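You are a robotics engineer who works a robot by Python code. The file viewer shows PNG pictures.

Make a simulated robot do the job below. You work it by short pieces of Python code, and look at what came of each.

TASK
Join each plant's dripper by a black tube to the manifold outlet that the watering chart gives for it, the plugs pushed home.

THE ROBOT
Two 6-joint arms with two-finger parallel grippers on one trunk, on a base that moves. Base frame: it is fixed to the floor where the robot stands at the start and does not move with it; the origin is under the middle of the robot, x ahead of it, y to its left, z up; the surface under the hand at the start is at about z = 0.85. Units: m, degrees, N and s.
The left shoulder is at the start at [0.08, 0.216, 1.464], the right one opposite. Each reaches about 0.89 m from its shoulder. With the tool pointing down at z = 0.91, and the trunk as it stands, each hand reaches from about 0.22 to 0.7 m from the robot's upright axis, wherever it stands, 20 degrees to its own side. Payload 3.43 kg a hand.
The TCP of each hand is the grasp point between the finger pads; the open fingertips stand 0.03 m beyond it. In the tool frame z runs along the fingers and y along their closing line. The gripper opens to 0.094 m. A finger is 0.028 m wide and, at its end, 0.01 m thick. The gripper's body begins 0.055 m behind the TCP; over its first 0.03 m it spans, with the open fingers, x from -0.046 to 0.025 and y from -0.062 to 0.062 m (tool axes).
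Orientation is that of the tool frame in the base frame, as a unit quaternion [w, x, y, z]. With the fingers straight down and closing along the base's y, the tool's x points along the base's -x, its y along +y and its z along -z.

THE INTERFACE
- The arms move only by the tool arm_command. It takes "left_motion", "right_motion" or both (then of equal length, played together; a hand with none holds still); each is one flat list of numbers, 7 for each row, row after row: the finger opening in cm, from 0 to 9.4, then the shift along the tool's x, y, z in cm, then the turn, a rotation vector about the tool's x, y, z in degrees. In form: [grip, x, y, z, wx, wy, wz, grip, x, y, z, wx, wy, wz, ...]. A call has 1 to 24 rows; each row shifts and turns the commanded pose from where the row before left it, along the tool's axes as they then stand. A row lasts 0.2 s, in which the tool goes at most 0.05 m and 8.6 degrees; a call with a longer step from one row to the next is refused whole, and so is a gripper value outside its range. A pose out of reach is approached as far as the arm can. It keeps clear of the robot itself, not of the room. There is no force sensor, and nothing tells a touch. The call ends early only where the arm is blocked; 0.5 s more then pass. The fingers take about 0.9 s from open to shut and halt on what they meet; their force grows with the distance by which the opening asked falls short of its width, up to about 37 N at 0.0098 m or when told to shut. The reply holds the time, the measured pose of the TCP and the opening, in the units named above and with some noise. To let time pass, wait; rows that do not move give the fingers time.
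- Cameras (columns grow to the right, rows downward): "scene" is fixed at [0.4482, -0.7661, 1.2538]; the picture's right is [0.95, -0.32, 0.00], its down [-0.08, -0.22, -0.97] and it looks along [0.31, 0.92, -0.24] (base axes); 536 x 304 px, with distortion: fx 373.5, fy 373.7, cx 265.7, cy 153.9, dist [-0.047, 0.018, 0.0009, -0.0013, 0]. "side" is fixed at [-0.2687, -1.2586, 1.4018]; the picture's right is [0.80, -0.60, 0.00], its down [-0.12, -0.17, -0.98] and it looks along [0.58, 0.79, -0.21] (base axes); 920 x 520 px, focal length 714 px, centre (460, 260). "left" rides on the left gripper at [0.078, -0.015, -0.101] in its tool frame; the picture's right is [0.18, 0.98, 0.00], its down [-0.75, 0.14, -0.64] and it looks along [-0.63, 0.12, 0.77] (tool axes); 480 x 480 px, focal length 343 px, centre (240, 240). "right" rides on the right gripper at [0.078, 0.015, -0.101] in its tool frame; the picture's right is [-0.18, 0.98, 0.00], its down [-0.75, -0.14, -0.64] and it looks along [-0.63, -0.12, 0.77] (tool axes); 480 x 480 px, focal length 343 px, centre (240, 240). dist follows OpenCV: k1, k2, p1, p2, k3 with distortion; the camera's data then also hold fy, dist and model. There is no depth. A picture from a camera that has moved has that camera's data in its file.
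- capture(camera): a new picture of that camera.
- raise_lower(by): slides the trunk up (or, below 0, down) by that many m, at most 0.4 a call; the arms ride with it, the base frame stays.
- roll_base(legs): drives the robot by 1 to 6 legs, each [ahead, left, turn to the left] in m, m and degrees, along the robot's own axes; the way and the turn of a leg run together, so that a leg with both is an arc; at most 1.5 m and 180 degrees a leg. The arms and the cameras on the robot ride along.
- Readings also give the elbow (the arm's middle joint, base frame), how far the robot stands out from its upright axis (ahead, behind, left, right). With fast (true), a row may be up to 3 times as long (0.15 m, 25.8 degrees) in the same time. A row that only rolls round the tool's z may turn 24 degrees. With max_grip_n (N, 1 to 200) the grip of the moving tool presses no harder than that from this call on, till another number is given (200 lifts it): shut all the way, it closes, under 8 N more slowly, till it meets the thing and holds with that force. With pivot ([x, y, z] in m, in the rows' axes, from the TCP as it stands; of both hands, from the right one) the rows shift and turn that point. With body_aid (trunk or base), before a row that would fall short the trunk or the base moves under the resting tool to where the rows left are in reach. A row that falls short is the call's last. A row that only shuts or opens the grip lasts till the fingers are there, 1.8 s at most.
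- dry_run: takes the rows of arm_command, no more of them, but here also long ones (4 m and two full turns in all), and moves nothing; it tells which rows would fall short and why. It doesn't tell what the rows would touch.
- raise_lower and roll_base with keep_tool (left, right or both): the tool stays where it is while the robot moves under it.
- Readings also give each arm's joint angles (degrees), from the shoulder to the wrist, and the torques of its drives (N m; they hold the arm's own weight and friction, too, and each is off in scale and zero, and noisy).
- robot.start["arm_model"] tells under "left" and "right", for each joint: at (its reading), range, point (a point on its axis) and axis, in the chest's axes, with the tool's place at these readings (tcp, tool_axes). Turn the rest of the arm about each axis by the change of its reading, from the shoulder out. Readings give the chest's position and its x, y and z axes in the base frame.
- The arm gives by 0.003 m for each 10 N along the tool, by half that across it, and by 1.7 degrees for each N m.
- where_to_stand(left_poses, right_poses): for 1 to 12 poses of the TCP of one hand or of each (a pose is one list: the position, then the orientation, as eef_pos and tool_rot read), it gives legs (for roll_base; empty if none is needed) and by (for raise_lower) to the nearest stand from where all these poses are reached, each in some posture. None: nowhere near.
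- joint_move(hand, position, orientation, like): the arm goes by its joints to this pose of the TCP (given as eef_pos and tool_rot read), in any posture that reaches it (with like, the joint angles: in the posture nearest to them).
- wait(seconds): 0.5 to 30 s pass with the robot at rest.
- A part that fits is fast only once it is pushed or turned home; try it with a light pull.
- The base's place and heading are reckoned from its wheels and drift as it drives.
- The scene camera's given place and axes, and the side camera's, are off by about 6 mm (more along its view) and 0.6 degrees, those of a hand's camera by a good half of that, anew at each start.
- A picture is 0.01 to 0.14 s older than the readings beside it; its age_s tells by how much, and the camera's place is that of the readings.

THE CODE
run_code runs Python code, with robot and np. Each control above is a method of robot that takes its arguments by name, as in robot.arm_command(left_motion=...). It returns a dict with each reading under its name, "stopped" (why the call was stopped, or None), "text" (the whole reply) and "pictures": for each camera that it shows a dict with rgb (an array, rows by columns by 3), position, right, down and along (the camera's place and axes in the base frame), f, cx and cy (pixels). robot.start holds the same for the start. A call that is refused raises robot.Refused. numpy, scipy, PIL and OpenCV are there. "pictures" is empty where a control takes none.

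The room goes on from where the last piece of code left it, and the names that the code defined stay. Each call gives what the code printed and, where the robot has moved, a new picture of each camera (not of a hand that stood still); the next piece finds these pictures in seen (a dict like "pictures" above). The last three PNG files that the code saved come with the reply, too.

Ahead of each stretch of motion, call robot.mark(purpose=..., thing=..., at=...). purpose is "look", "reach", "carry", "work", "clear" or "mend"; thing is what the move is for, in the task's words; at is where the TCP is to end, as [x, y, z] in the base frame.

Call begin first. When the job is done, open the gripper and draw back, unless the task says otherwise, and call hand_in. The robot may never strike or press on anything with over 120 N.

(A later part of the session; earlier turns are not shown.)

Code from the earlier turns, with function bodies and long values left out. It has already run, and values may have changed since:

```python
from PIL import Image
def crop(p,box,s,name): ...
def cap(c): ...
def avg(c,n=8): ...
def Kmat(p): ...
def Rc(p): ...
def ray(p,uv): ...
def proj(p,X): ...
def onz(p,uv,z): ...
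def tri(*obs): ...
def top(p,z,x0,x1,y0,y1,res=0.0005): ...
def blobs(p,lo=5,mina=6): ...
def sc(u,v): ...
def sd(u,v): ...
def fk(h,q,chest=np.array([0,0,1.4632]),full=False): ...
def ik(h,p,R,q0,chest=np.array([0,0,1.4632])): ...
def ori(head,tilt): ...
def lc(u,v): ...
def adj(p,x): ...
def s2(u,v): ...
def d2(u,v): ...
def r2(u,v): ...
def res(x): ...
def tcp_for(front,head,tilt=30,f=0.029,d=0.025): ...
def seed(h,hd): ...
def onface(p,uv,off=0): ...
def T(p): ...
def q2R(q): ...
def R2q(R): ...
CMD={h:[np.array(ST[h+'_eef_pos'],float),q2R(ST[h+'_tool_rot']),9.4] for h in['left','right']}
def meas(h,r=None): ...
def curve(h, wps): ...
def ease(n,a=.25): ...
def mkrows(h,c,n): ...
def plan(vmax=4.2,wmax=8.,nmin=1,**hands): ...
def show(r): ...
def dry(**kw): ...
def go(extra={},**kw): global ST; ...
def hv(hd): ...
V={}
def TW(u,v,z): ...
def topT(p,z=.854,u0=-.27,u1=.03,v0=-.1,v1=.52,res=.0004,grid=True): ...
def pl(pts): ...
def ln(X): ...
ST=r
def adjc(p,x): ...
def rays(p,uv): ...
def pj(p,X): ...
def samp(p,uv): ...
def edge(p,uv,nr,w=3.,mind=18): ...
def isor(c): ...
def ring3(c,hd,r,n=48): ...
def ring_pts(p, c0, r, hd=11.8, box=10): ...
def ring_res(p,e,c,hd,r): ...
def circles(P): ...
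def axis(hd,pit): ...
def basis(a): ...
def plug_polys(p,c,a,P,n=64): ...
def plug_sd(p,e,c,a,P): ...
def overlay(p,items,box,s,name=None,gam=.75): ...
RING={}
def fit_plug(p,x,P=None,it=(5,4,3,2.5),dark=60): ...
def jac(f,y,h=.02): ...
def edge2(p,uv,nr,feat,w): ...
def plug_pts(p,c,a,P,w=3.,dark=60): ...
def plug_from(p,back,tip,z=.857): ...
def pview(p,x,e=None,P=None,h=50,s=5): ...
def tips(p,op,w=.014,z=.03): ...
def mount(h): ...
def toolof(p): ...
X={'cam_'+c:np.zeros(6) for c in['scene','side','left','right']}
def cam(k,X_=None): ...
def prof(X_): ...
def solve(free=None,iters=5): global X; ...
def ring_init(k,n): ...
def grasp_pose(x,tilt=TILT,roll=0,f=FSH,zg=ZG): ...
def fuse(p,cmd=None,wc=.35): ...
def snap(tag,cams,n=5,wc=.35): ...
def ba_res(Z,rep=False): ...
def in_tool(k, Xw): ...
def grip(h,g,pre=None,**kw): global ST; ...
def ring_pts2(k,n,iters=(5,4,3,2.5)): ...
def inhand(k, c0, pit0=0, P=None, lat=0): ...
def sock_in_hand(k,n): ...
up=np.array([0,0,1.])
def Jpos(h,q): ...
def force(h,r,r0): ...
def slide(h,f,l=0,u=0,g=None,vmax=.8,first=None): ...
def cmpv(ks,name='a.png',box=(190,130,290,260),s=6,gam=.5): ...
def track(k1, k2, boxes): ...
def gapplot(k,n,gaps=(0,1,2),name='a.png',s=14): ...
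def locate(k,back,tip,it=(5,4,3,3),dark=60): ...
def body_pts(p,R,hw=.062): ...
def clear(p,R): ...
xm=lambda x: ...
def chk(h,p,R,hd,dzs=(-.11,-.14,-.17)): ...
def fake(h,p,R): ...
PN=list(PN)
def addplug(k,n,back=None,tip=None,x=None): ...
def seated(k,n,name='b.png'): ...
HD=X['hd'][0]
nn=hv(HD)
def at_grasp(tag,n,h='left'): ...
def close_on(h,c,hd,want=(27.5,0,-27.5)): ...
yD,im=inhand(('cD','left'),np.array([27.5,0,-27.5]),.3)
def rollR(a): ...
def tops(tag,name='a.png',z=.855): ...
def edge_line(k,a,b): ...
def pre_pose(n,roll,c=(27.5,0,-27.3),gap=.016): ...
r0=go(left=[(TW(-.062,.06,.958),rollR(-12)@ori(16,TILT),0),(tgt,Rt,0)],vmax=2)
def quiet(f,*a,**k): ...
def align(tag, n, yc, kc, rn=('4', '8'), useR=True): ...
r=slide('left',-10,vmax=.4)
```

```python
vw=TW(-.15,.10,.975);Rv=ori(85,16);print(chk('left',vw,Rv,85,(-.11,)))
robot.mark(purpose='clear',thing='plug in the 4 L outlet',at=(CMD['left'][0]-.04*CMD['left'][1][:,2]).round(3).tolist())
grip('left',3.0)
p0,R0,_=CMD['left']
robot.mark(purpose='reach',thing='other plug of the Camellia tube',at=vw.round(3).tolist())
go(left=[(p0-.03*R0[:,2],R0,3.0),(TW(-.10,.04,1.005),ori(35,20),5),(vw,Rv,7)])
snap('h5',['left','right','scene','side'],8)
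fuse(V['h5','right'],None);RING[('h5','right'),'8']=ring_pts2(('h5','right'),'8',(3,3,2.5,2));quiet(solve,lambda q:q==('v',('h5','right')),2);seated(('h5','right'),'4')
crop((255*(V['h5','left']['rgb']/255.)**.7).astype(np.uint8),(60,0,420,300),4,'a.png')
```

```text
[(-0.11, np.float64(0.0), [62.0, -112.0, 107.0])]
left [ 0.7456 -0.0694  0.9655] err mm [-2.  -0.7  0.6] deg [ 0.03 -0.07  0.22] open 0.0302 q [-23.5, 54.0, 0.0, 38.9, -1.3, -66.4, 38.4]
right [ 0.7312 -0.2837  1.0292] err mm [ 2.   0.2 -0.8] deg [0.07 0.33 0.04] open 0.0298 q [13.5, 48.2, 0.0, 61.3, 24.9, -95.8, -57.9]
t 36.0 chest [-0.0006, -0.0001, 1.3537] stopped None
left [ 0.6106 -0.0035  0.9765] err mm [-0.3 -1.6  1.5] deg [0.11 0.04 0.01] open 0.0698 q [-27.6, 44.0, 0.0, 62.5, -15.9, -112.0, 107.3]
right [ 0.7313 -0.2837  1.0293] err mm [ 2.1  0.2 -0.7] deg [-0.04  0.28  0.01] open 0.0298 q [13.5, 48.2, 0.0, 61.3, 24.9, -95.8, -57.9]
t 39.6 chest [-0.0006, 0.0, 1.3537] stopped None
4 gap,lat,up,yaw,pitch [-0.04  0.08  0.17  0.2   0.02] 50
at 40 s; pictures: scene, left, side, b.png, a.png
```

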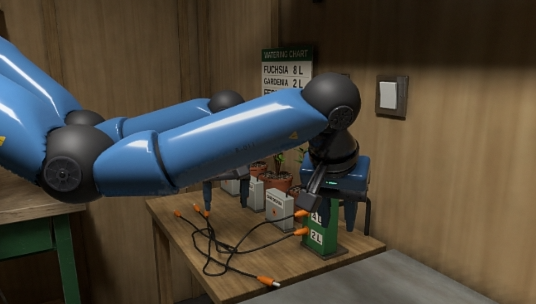

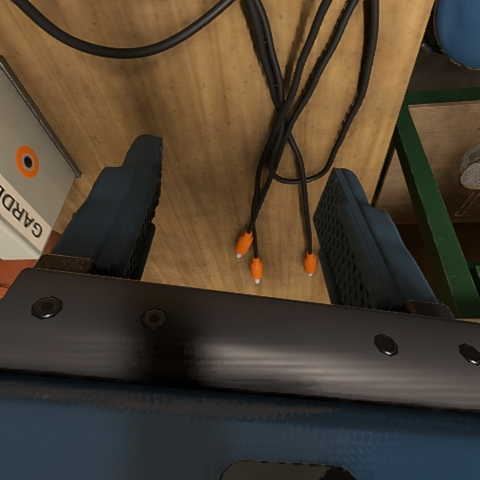

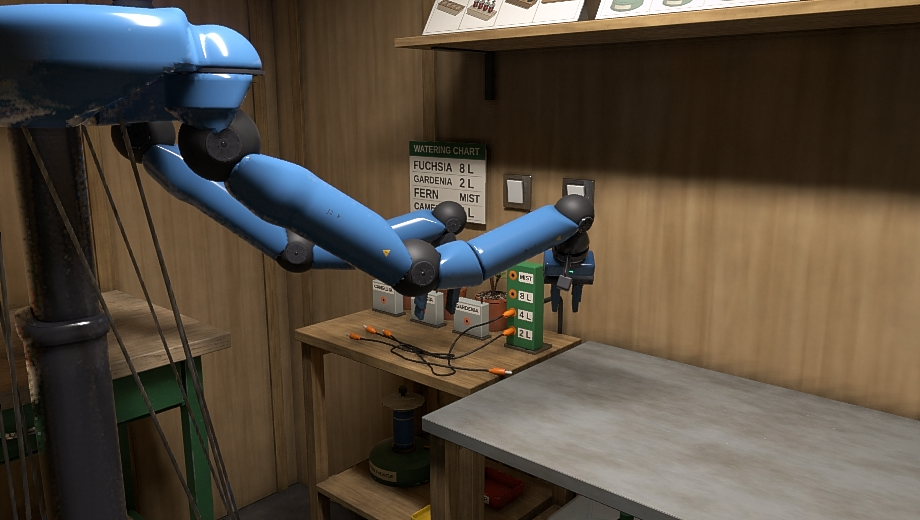

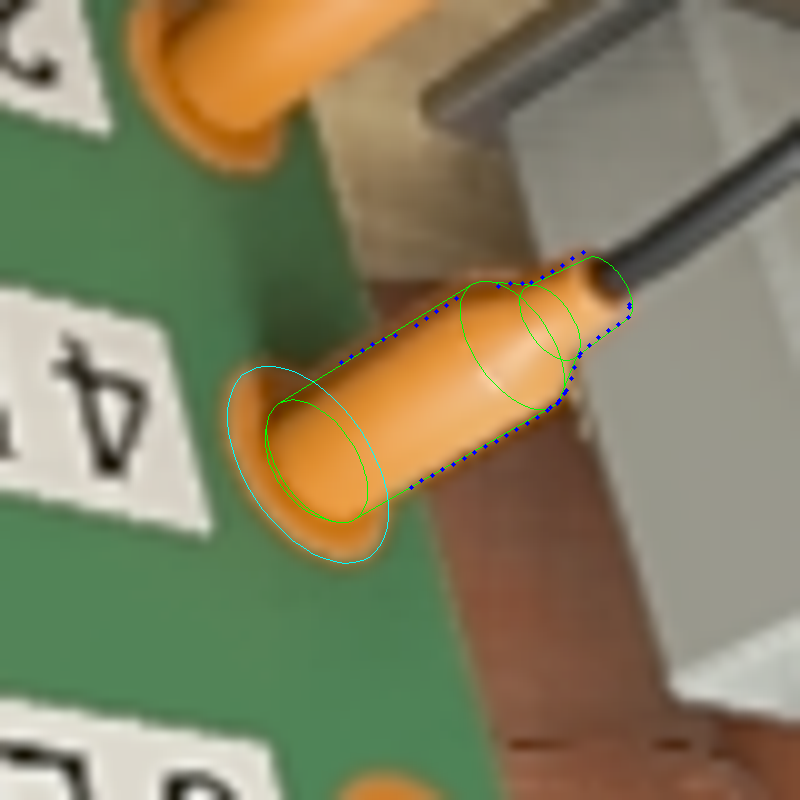

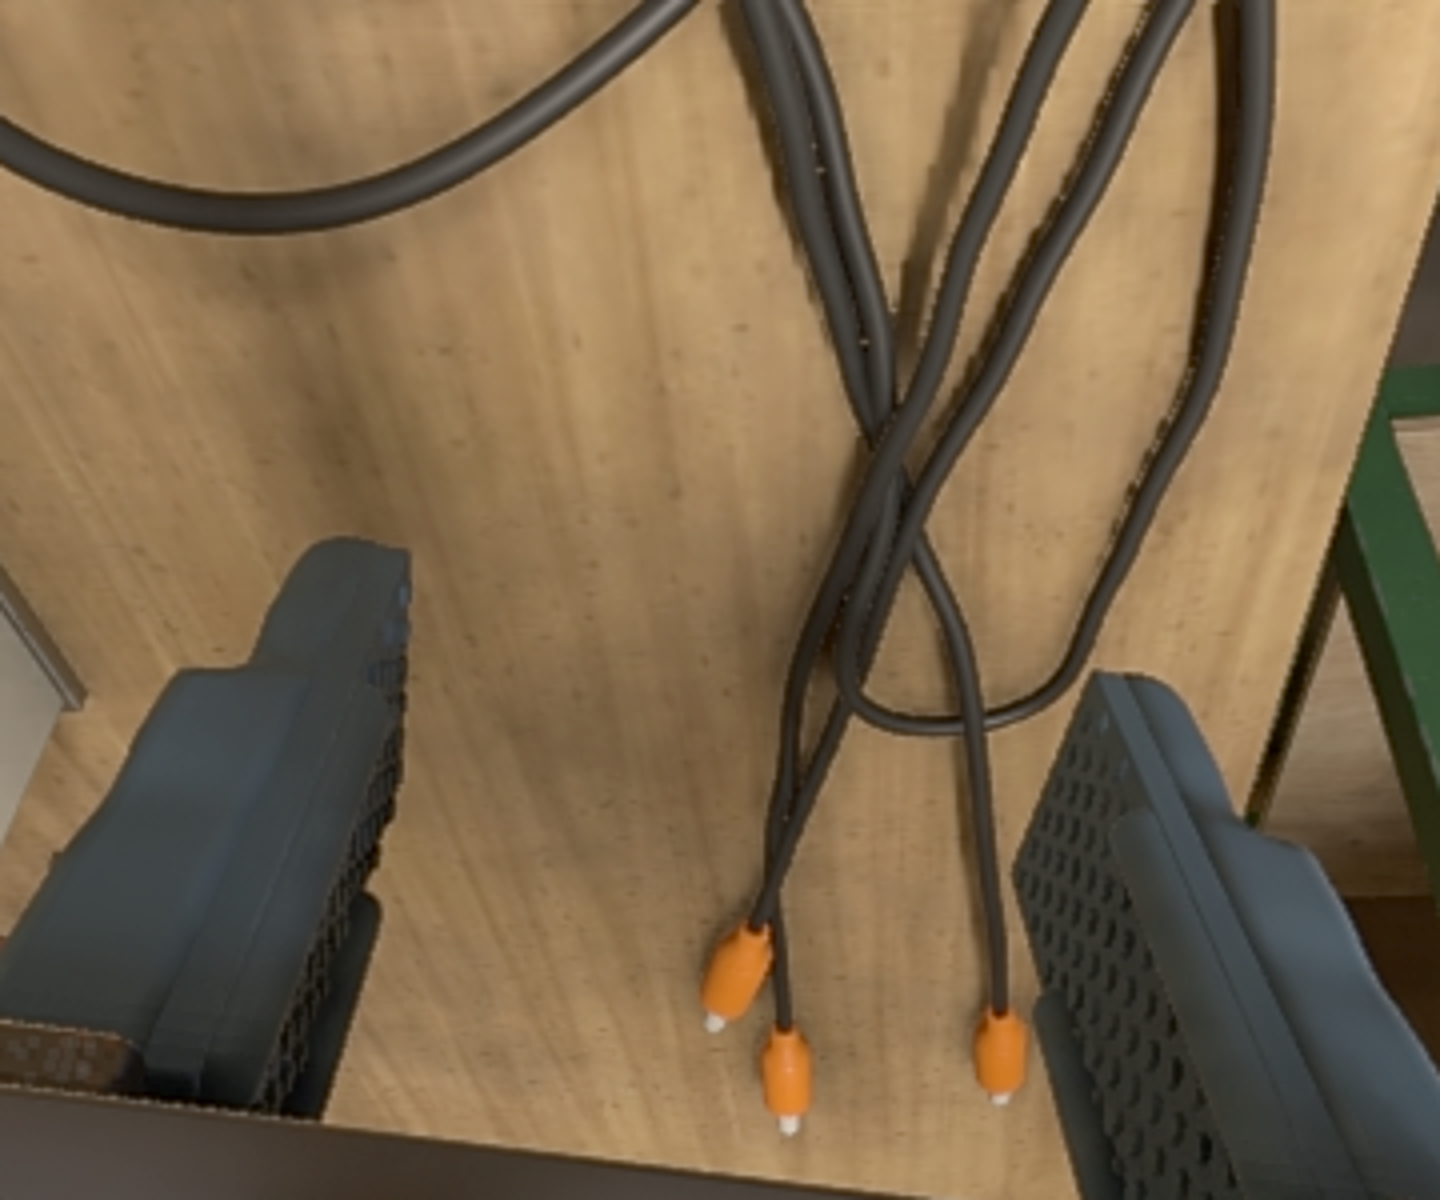

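```python
k=('h5','left');RING[k,'gard']=ring_pts2(k,'gard');print(len(RING[k,'gard']));quiet(solve,lambda q:q==('v',k),2)
def c4(u,v): return (60+u/4,v/4)
ims=[addplug(k,'C3',c4(757,925),c4(714,1020)),addplug(k,'B3',c4(785,1030),c4(790,1125)),addplug(k,'A3',c4(1000,1012),c4(1001,1095))]
Image.fromarray(np.hstack(ims)).save('a.png')
Image.fromarray(topT(cam(k),.855,-.26,-.06,.04,.42,.00025)).save('b.png')
x=X['p_C3']
for t in(0,4,8):
    g,Rg=grasp_pose(x,t,f=.0175,zg=.8845)
    print(t,'C',chk('left',g,Rg,x[3],(-.11,-.05)),'up',chk('left',g+.04*up,Rg,x[3],(-.11,-.05)),'\n  cam',chk('left',X['s_cam']*.001-.05*nn+.027*up,ori(HD,t),HD,(-.11,-.05)),chk('left',X['s_cam']*.001-.05*nn+.07*up,ori(HD,t),HD,(-.11,-.05)))
```

```text
96
C3 [ 0.598   0.1999  0.8573 82.5855  0.    ] [-0.1224  0.3004  0.8573] 77
B3 [ 0.5743  0.252   0.8573 99.0291  0.    ] [-0.1352  0.3561  0.8573] 76
A3 [  0.5172   0.2268   0.8573 104.9589   0.    ] [-0.1963  0.3428  0.8573] 63
0 C [(-0.11, np.float64(0.0), [76.0, -104.0, 86.0]), (-0.05, np.float64(0.0), [66.0, -93.0, 86.0])] up [(-0.11, np.float64(0.0), [82.0, -110.0, 86.0]), (-0.05, np.float64(0.0), [73.0, -101.0, 86.0])] 
  cam [(-0.11, np.float64(0.0), [61.0, -101.0, -2.0]), (-0.05, np.float64(0.0), [50.0, -90.0, -2.0])] [(-0.11, np.float64(0.0), [67.0, -108.0, -2.0]), (-0.05, np.float64(0.0), [59.0, -98.0, -2.0])]
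4 C [(-0.11, np.float64(0.0), [77.0, -104.0, 87.0]), (-0.05, np.float64(0.0), [66.0, -93.0, 88.0])] up [(-0.11, np.float64(0.0), [82.0, -110.0, 86.0]), (-0.05, np.float64(0.0), [74.0, -100.0, 87.0])] 
  cam [(-0.11, np.float64(0.0), [66.0, -99.0, -2.0]), (-0.05, np.float64(0.0), [56.0, -89.0, -2.0])] [(-0.11, np.float64(0.0), [72.0, -106.0, -2.0]), (-0.05, np.float64(0.0), [64.0, -96.0, -2.0])]
8 C [(-0.11, np.float64(0.0), [77.0, -104.0, 87.0]), (-0.05, np.float64(0.0), [66.0, -93.0, 89.0])] up [(-0.11, np.float64(0.0), [82.0, -110.0, 86.0]), (-0.05, np.float64(0.0), [73.0, -100.0, 88.0])] 
  cam [(-0.11, np.float64(0.0), [71.0, -97.0, -2.0]), (-0.05, np.float64(0.0), [61.0, -87.0, -2.0])] [(-0.11, np.float64(0.0), [76.0, -104.0, -2.0]), (-0.05, np.float64(0.0), [69.0, -94.0, -2.0])]
at 40 s; pictures: a.png, b.png
```

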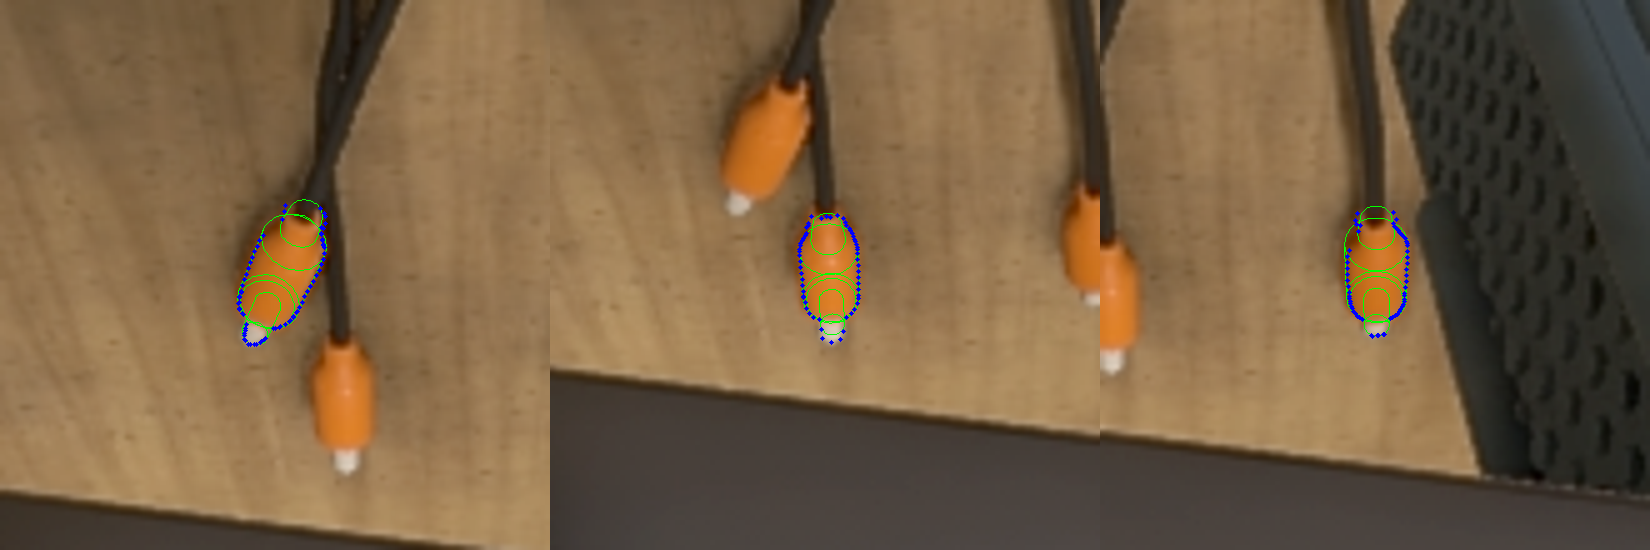

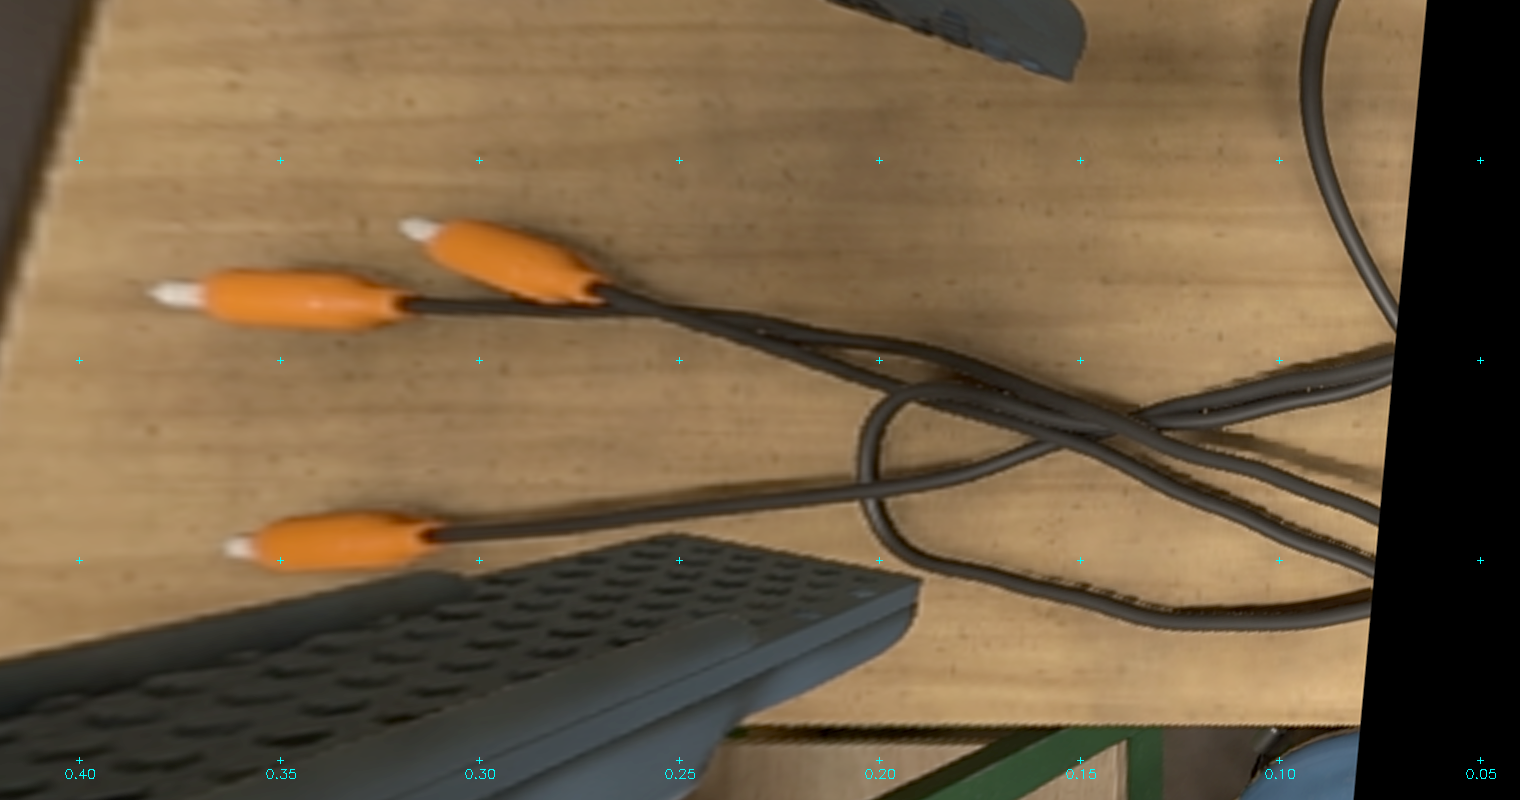

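```python
TILT=0
g,Rg=grasp_pose(X['p_C3'],0,f=.0175,zg=.8845)
robot.mark(purpose='reach',thing='other plug of the Camellia tube',at=g.round(3).tolist())
go(left=[(g+.02*up,Rg,2.6)])
cC=at_grasp('hC','C3');print(X['p_C3'])
crop((255*(V['hC','left']['rgb']/255.)**.7).astype(np.uint8),(150,60,350,260),5,'b.png')
```

```text
left [0.5943 0.1815 0.904 ] err mm [-1.5 -1.1 -0.5] deg [ 0.23 -0.26 -0.13] open 0.0258 q [-3.8, 27.5, 0.0, 79.9, -0.2, -107.1, 86.2]
right [ 0.7312 -0.2838  1.0293] err mm [ 2.   0.1 -0.7] deg [0.11 0.23 0.02] open 0.0298 q [13.5, 48.2, 0.0, 61.3, 25.0, -95.8, -57.9]
t 41.3 chest [-0.0007, -0.0001, 1.3537] stopped None
  big ('ring', ('h1', 'left'), 'fuch') 5.0
  big ('ring', ('i2a', 'right'), '2') 2.9
  big ('ring', ('h4', 'right'), 'gard') 3.3
  big ('ring', ('i4a', 'left'), '4') 3.8
  big ('plug', ('h2', 'right'), 'F') 3.3
  big ('plug', ('h2', 'right'), 'E') 3.5
  big ('plug', ('h1', 'right'), 'E') 2.6
  big ('plug', ('gF', 'right'), 'F') 3.7
  big ('plug', ('h4', 'left'), 'D2') 2.6
  big ('plug', ('h4', 'left'), 'C2') 2.6
  big ('plug', ('gD', 'left'), 'D2') 3.2
  big ('plug', ('h5', 'left'), 'C3') 2.7
  big ('plug', ('h5', 'left'), 'B3') 3.6
  big ('plug', ('h5', 'left'), 'A3') 3.2
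  big ('plug', ('hC', 'left'), 'C3') 2.9
cost 277.3270715850983 last step 0.00562338024599671
p_C3 [598.12 200.05 857.35  82.33  -0.29] [0.18 0.61 0.34 0.32 0.76]
shoulder in hand [ 18.27  -1.35 -46.47] yaw,pitch [-0.21 -0.43]
[598.11983763 200.05221133 857.35494214  82.33275789  -0.28666222]
at 41 s; pictures: scene, left, side, a.png, b.png
```

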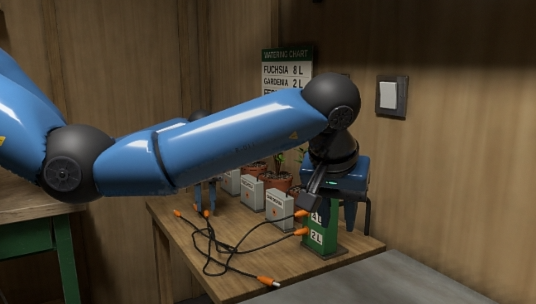

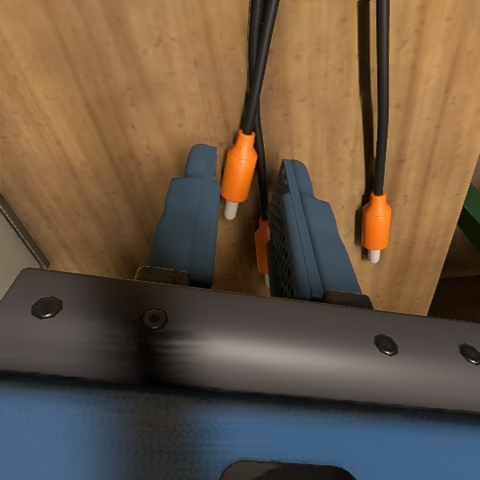

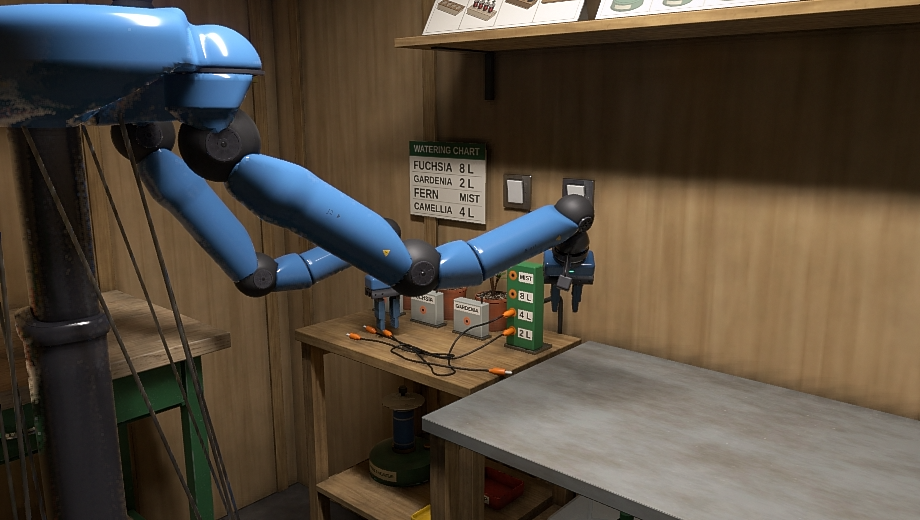

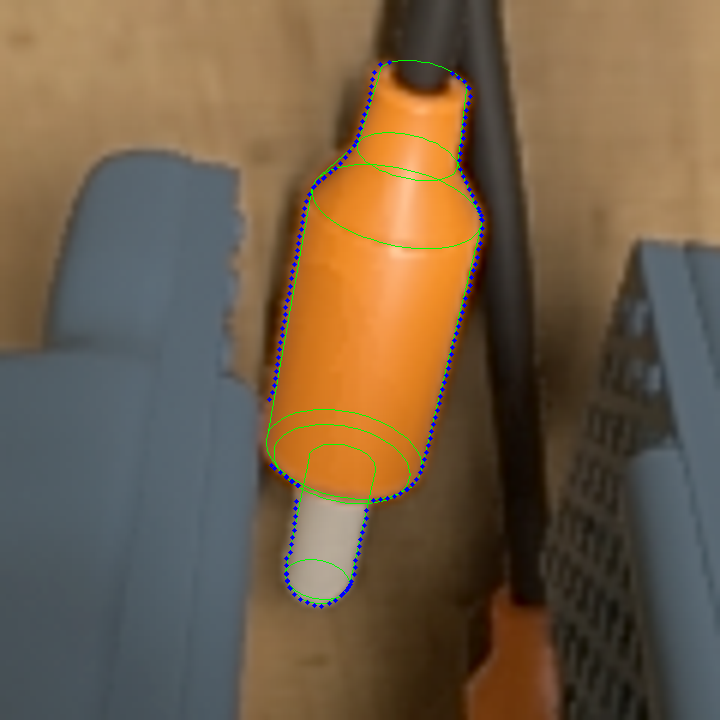

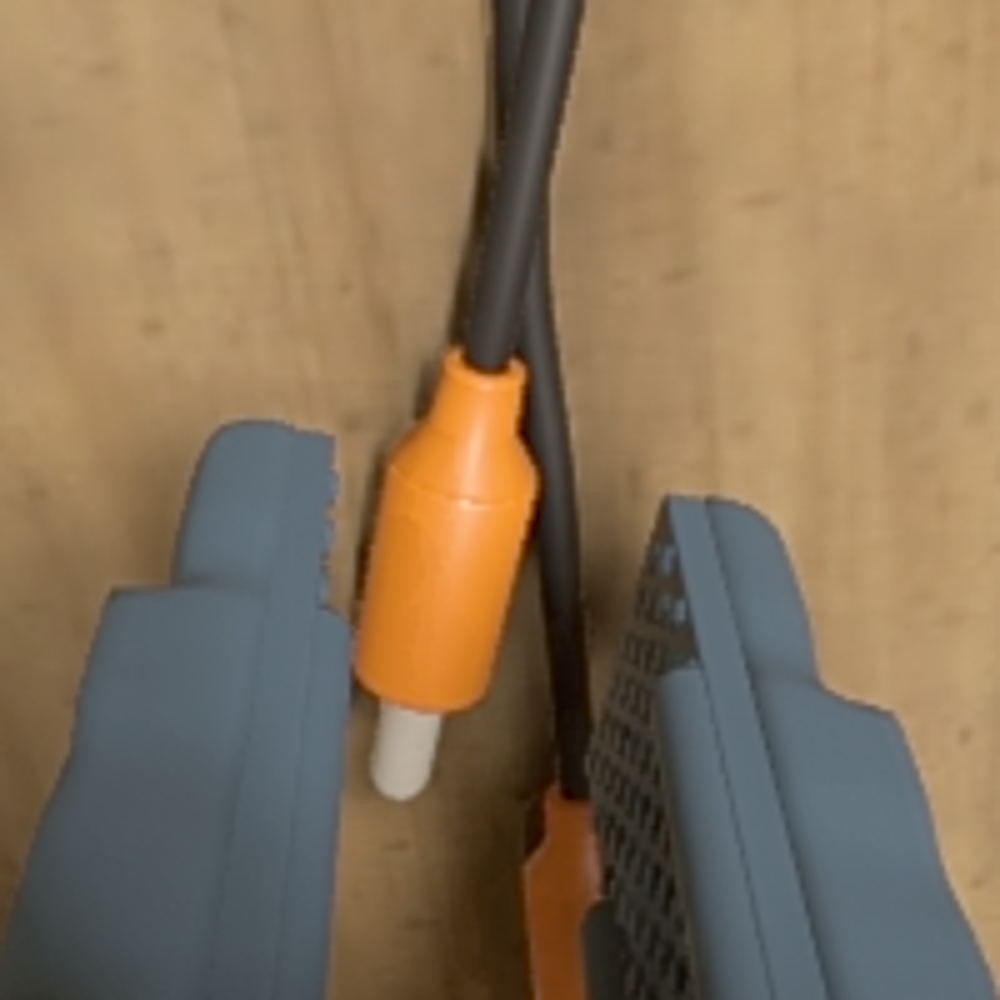

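```python
d=(cC-np.array([18.5,0.,-27.]))*.001;hd=82.4
go(left=[(CMD['left'][0]+d[0]*hv(hd)+.7*d[1]*hv(hd+90)+d[2]*up,Rg,2.0)],vmax=.8)
PN.append('C4');X['p_C4']=X['p_C3'].copy()
cC=quiet(at_grasp,'gC','C4');print(cC,X['p_C4'],X['p_C3'])
crop((255*(V['gC','left']['rgb']/255.)**.7).astype(np.uint8),(150,100,350,300),5,'b.png')
```

```text
left [0.595  0.1809 0.8837] err mm [-1.7 -1.3 -1.3] deg [ 0.   -0.   -0.13] open 0.0197 q [-3.9, 27.4, 0.0, 76.5, 0.0, -104.0, 86.3]
right [ 0.7312 -0.2836  1.0293] err mm [ 2.   0.3 -0.7] deg [-0.04  0.28  0.01] open 0.0298 q [13.5, 48.2, 0.0, 61.3, 24.9, -95.8, -57.9]
t 42.5 chest [-0.0007, 0.0001, 1.3537] stopped None
[ 19.50067596   1.37979494 -27.13501758] [597.32975385 200.76931699 857.42760232  82.52376997  -0.30471501] [598.11983763 200.05221133 857.35494214  82.33275789  -0.28666222]
at 43 s; pictures: scene, left, side, a.png, b.png
```

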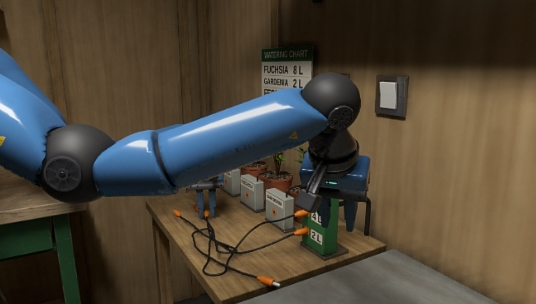

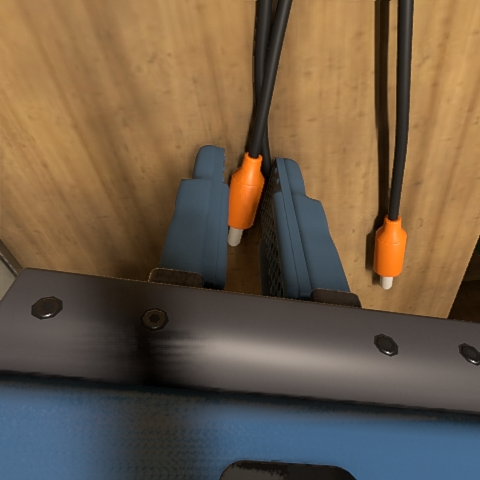

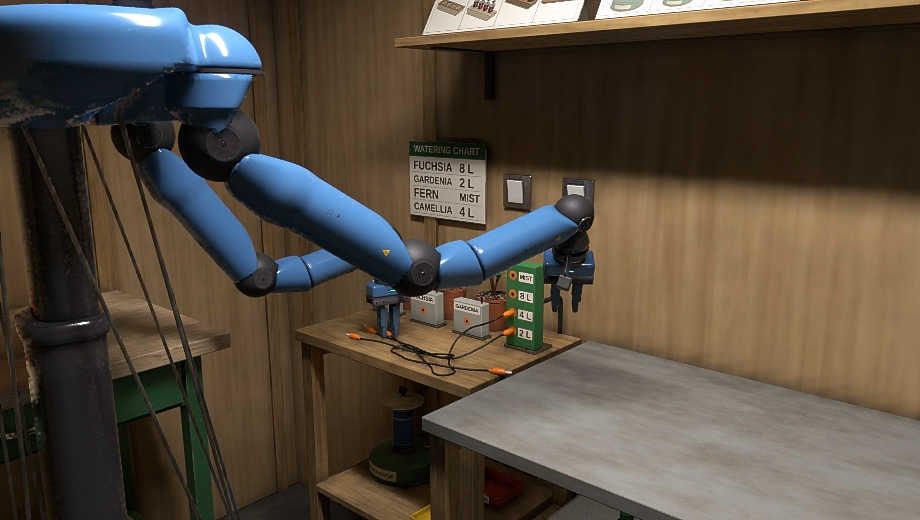

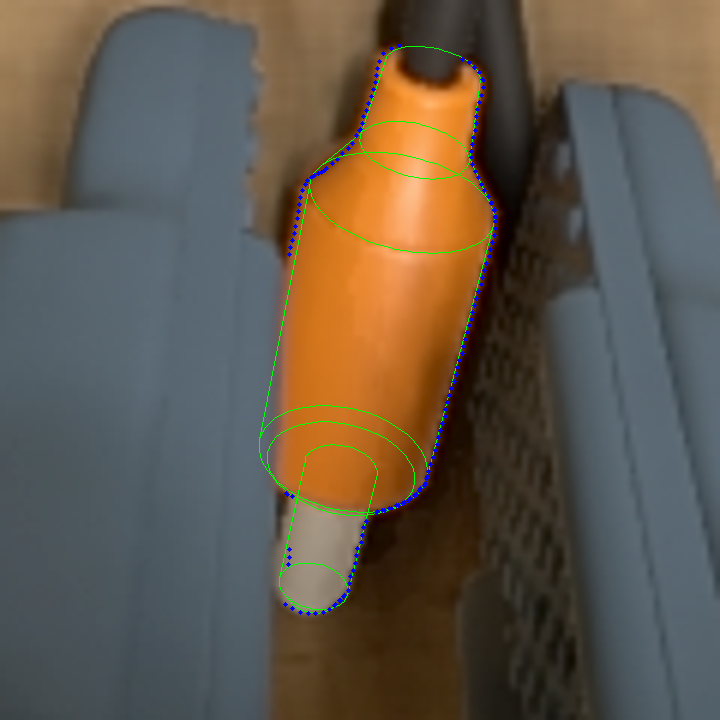

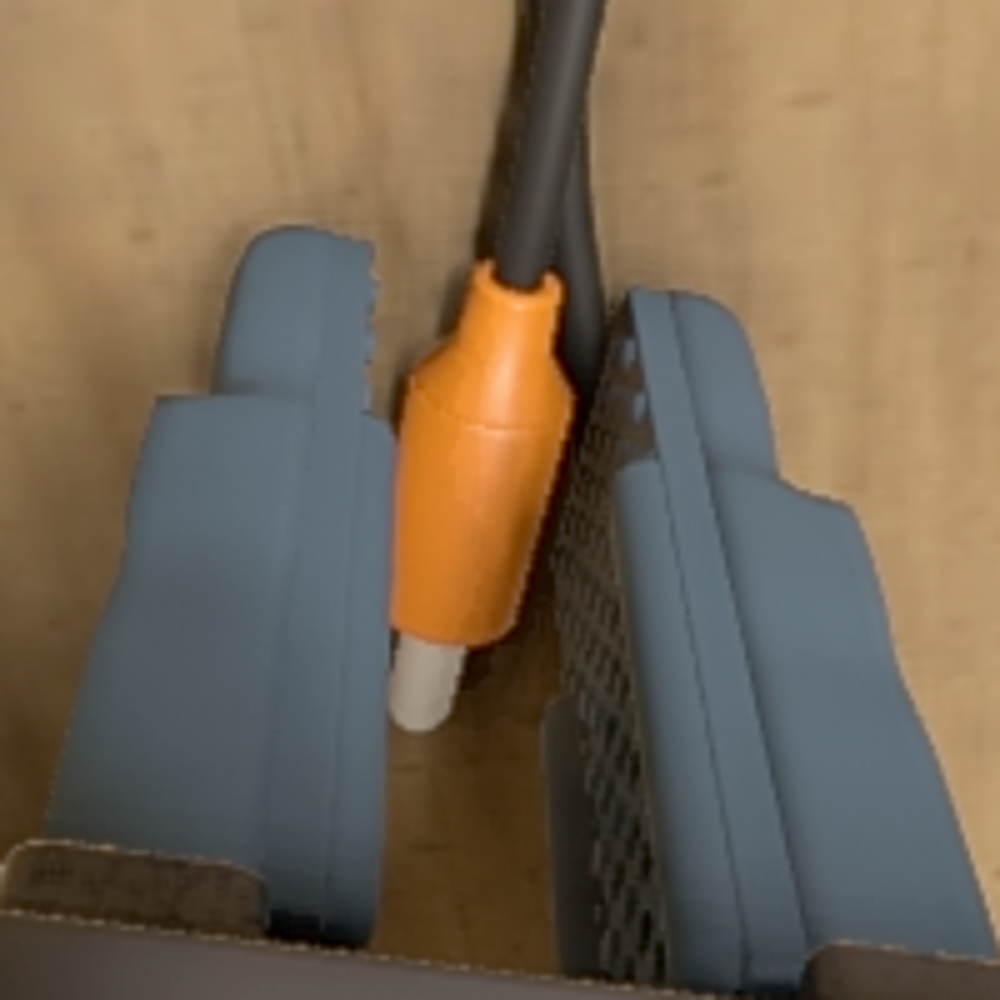

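```python
grip('left',0)
snap('cC',['left'],8);yC,im=inhand(('cC','left'),np.array([19.5,0.3,-27.1]),-.3);print(yC.round(2));Image.fromarray(im).save('a.png')
```

```text
left [0.596  0.1811 0.8848] err mm [-0.7 -1.1 -0.2] deg [ 0.01  0.16 -0.13] open 0.0125 q [-3.9, 27.5, 0.0, 76.5, 0.0, -104.1, 86.4]
right [ 0.7312 -0.2837  1.0293] err mm [ 2.   0.2 -0.7] deg [-0.04  0.28  0.01] open 0.0298 q [13.5, 48.2, 0.0, 61.3, 25.0, -95.8, -57.9]
t 43.3 chest [-0.0007, 0.0, 1.3537] stopped None
[ 19.6    0.22 -27.75  -0.09   0.24]
at 43 s; pictures: scene, left, side, a.png
```

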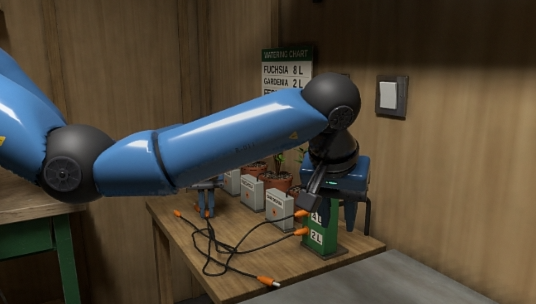

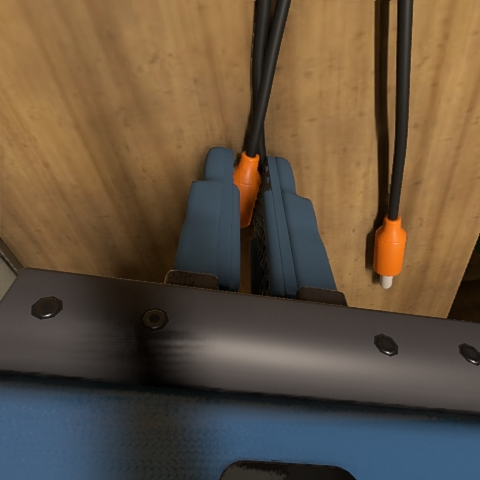

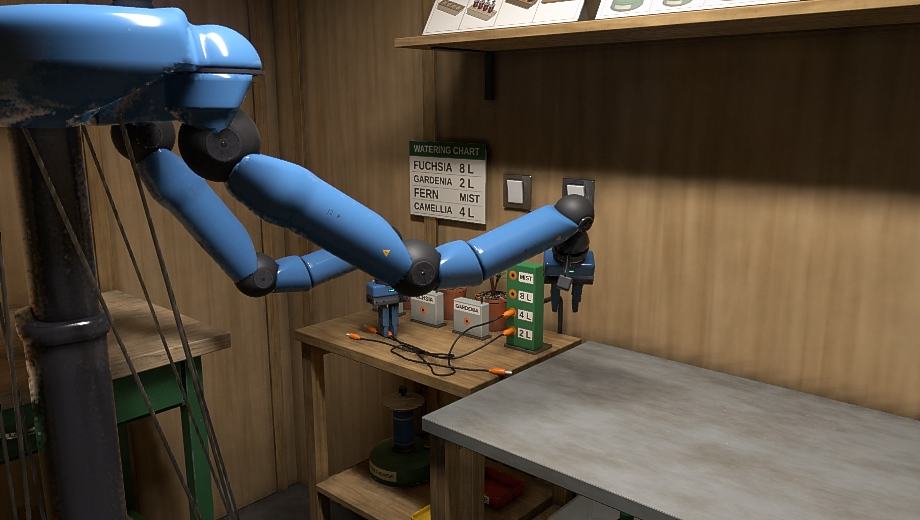

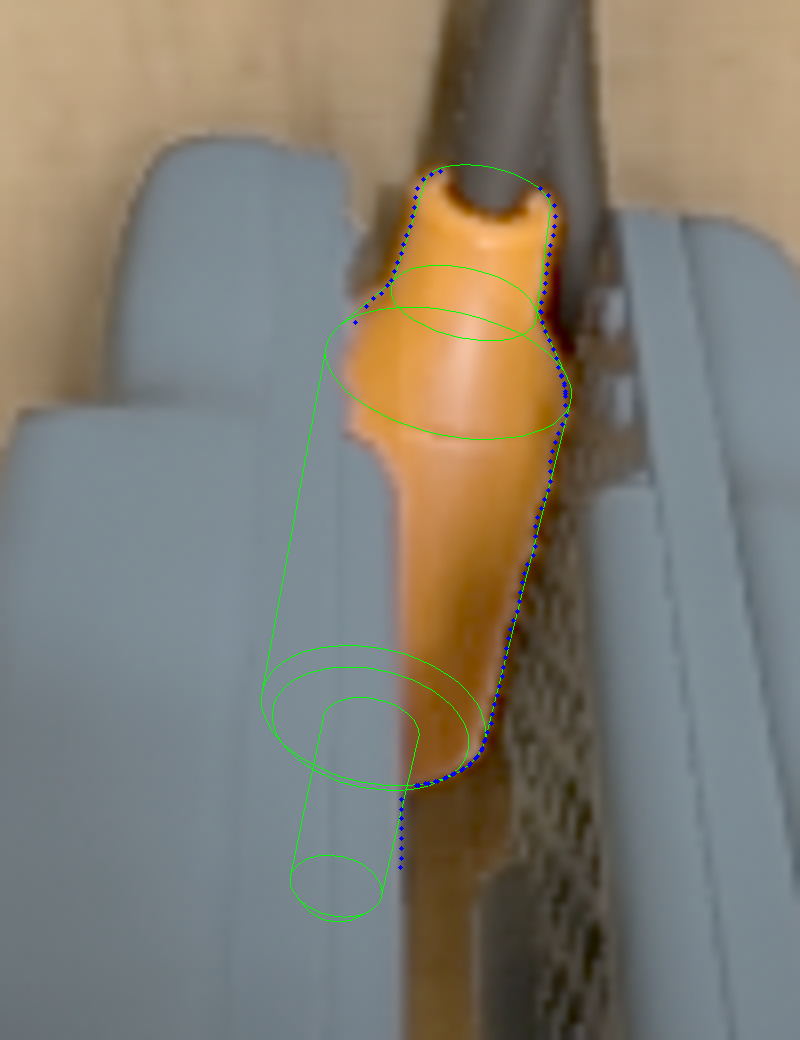

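```python
tgt,Rt=pre_pose('cam',0,c=(19.6,.2,-27.6),gap=.018);print(tgt,T(tgt))
robot.mark(purpose='carry',thing='Camellia tube plug to the Camellia dripper',at=tgt.round(3).tolist())
p0=CMD['left'][0];ra=ST
r=go(left=[(p0+.02*up+.008*nn,ori(80,0),0),(TW(-.075,.375,.917),ori(52,0),0)],vmax=2)
print(force('left',r,ra))
snap('m2',['left','right','scene','side'],6)
tops('m2');crop(V['m2','scene'],(170,180,320,290),8,'b.png');cmpv([('cC','left'),('m2','left')],'c.png')
```

```text
[0.64088323 0.34978902 0.91736893] [-0.0505  0.4387  0.9174]
left [0.6301 0.2816 0.9177] err mm [ 0.5 -0.9  0.7] deg [ 0.26 -0.    0.21] open 0.0 q [6.7, 34.9, 0.0, 70.0, -0.2, -105.0, 45.3]
right [ 0.7312 -0.2836  1.0293] err mm [ 2.   0.3 -0.7] deg [-0.04  0.28  0.01] open 0.0298 q [13.5, 48.2, 0.0, 61.3, 25.0, -95.8, -57.9]
t 45.8 chest [-0.0007, 0.0001, 1.3537] stopped None
(array([0.7, 0.3, 1.1]), array([ 0.07,  2.11, -0.6 , -0.12,  0.08,  0.03]))
at 46 s; pictures: scene, left, side, a.png, b.png, c.png
```

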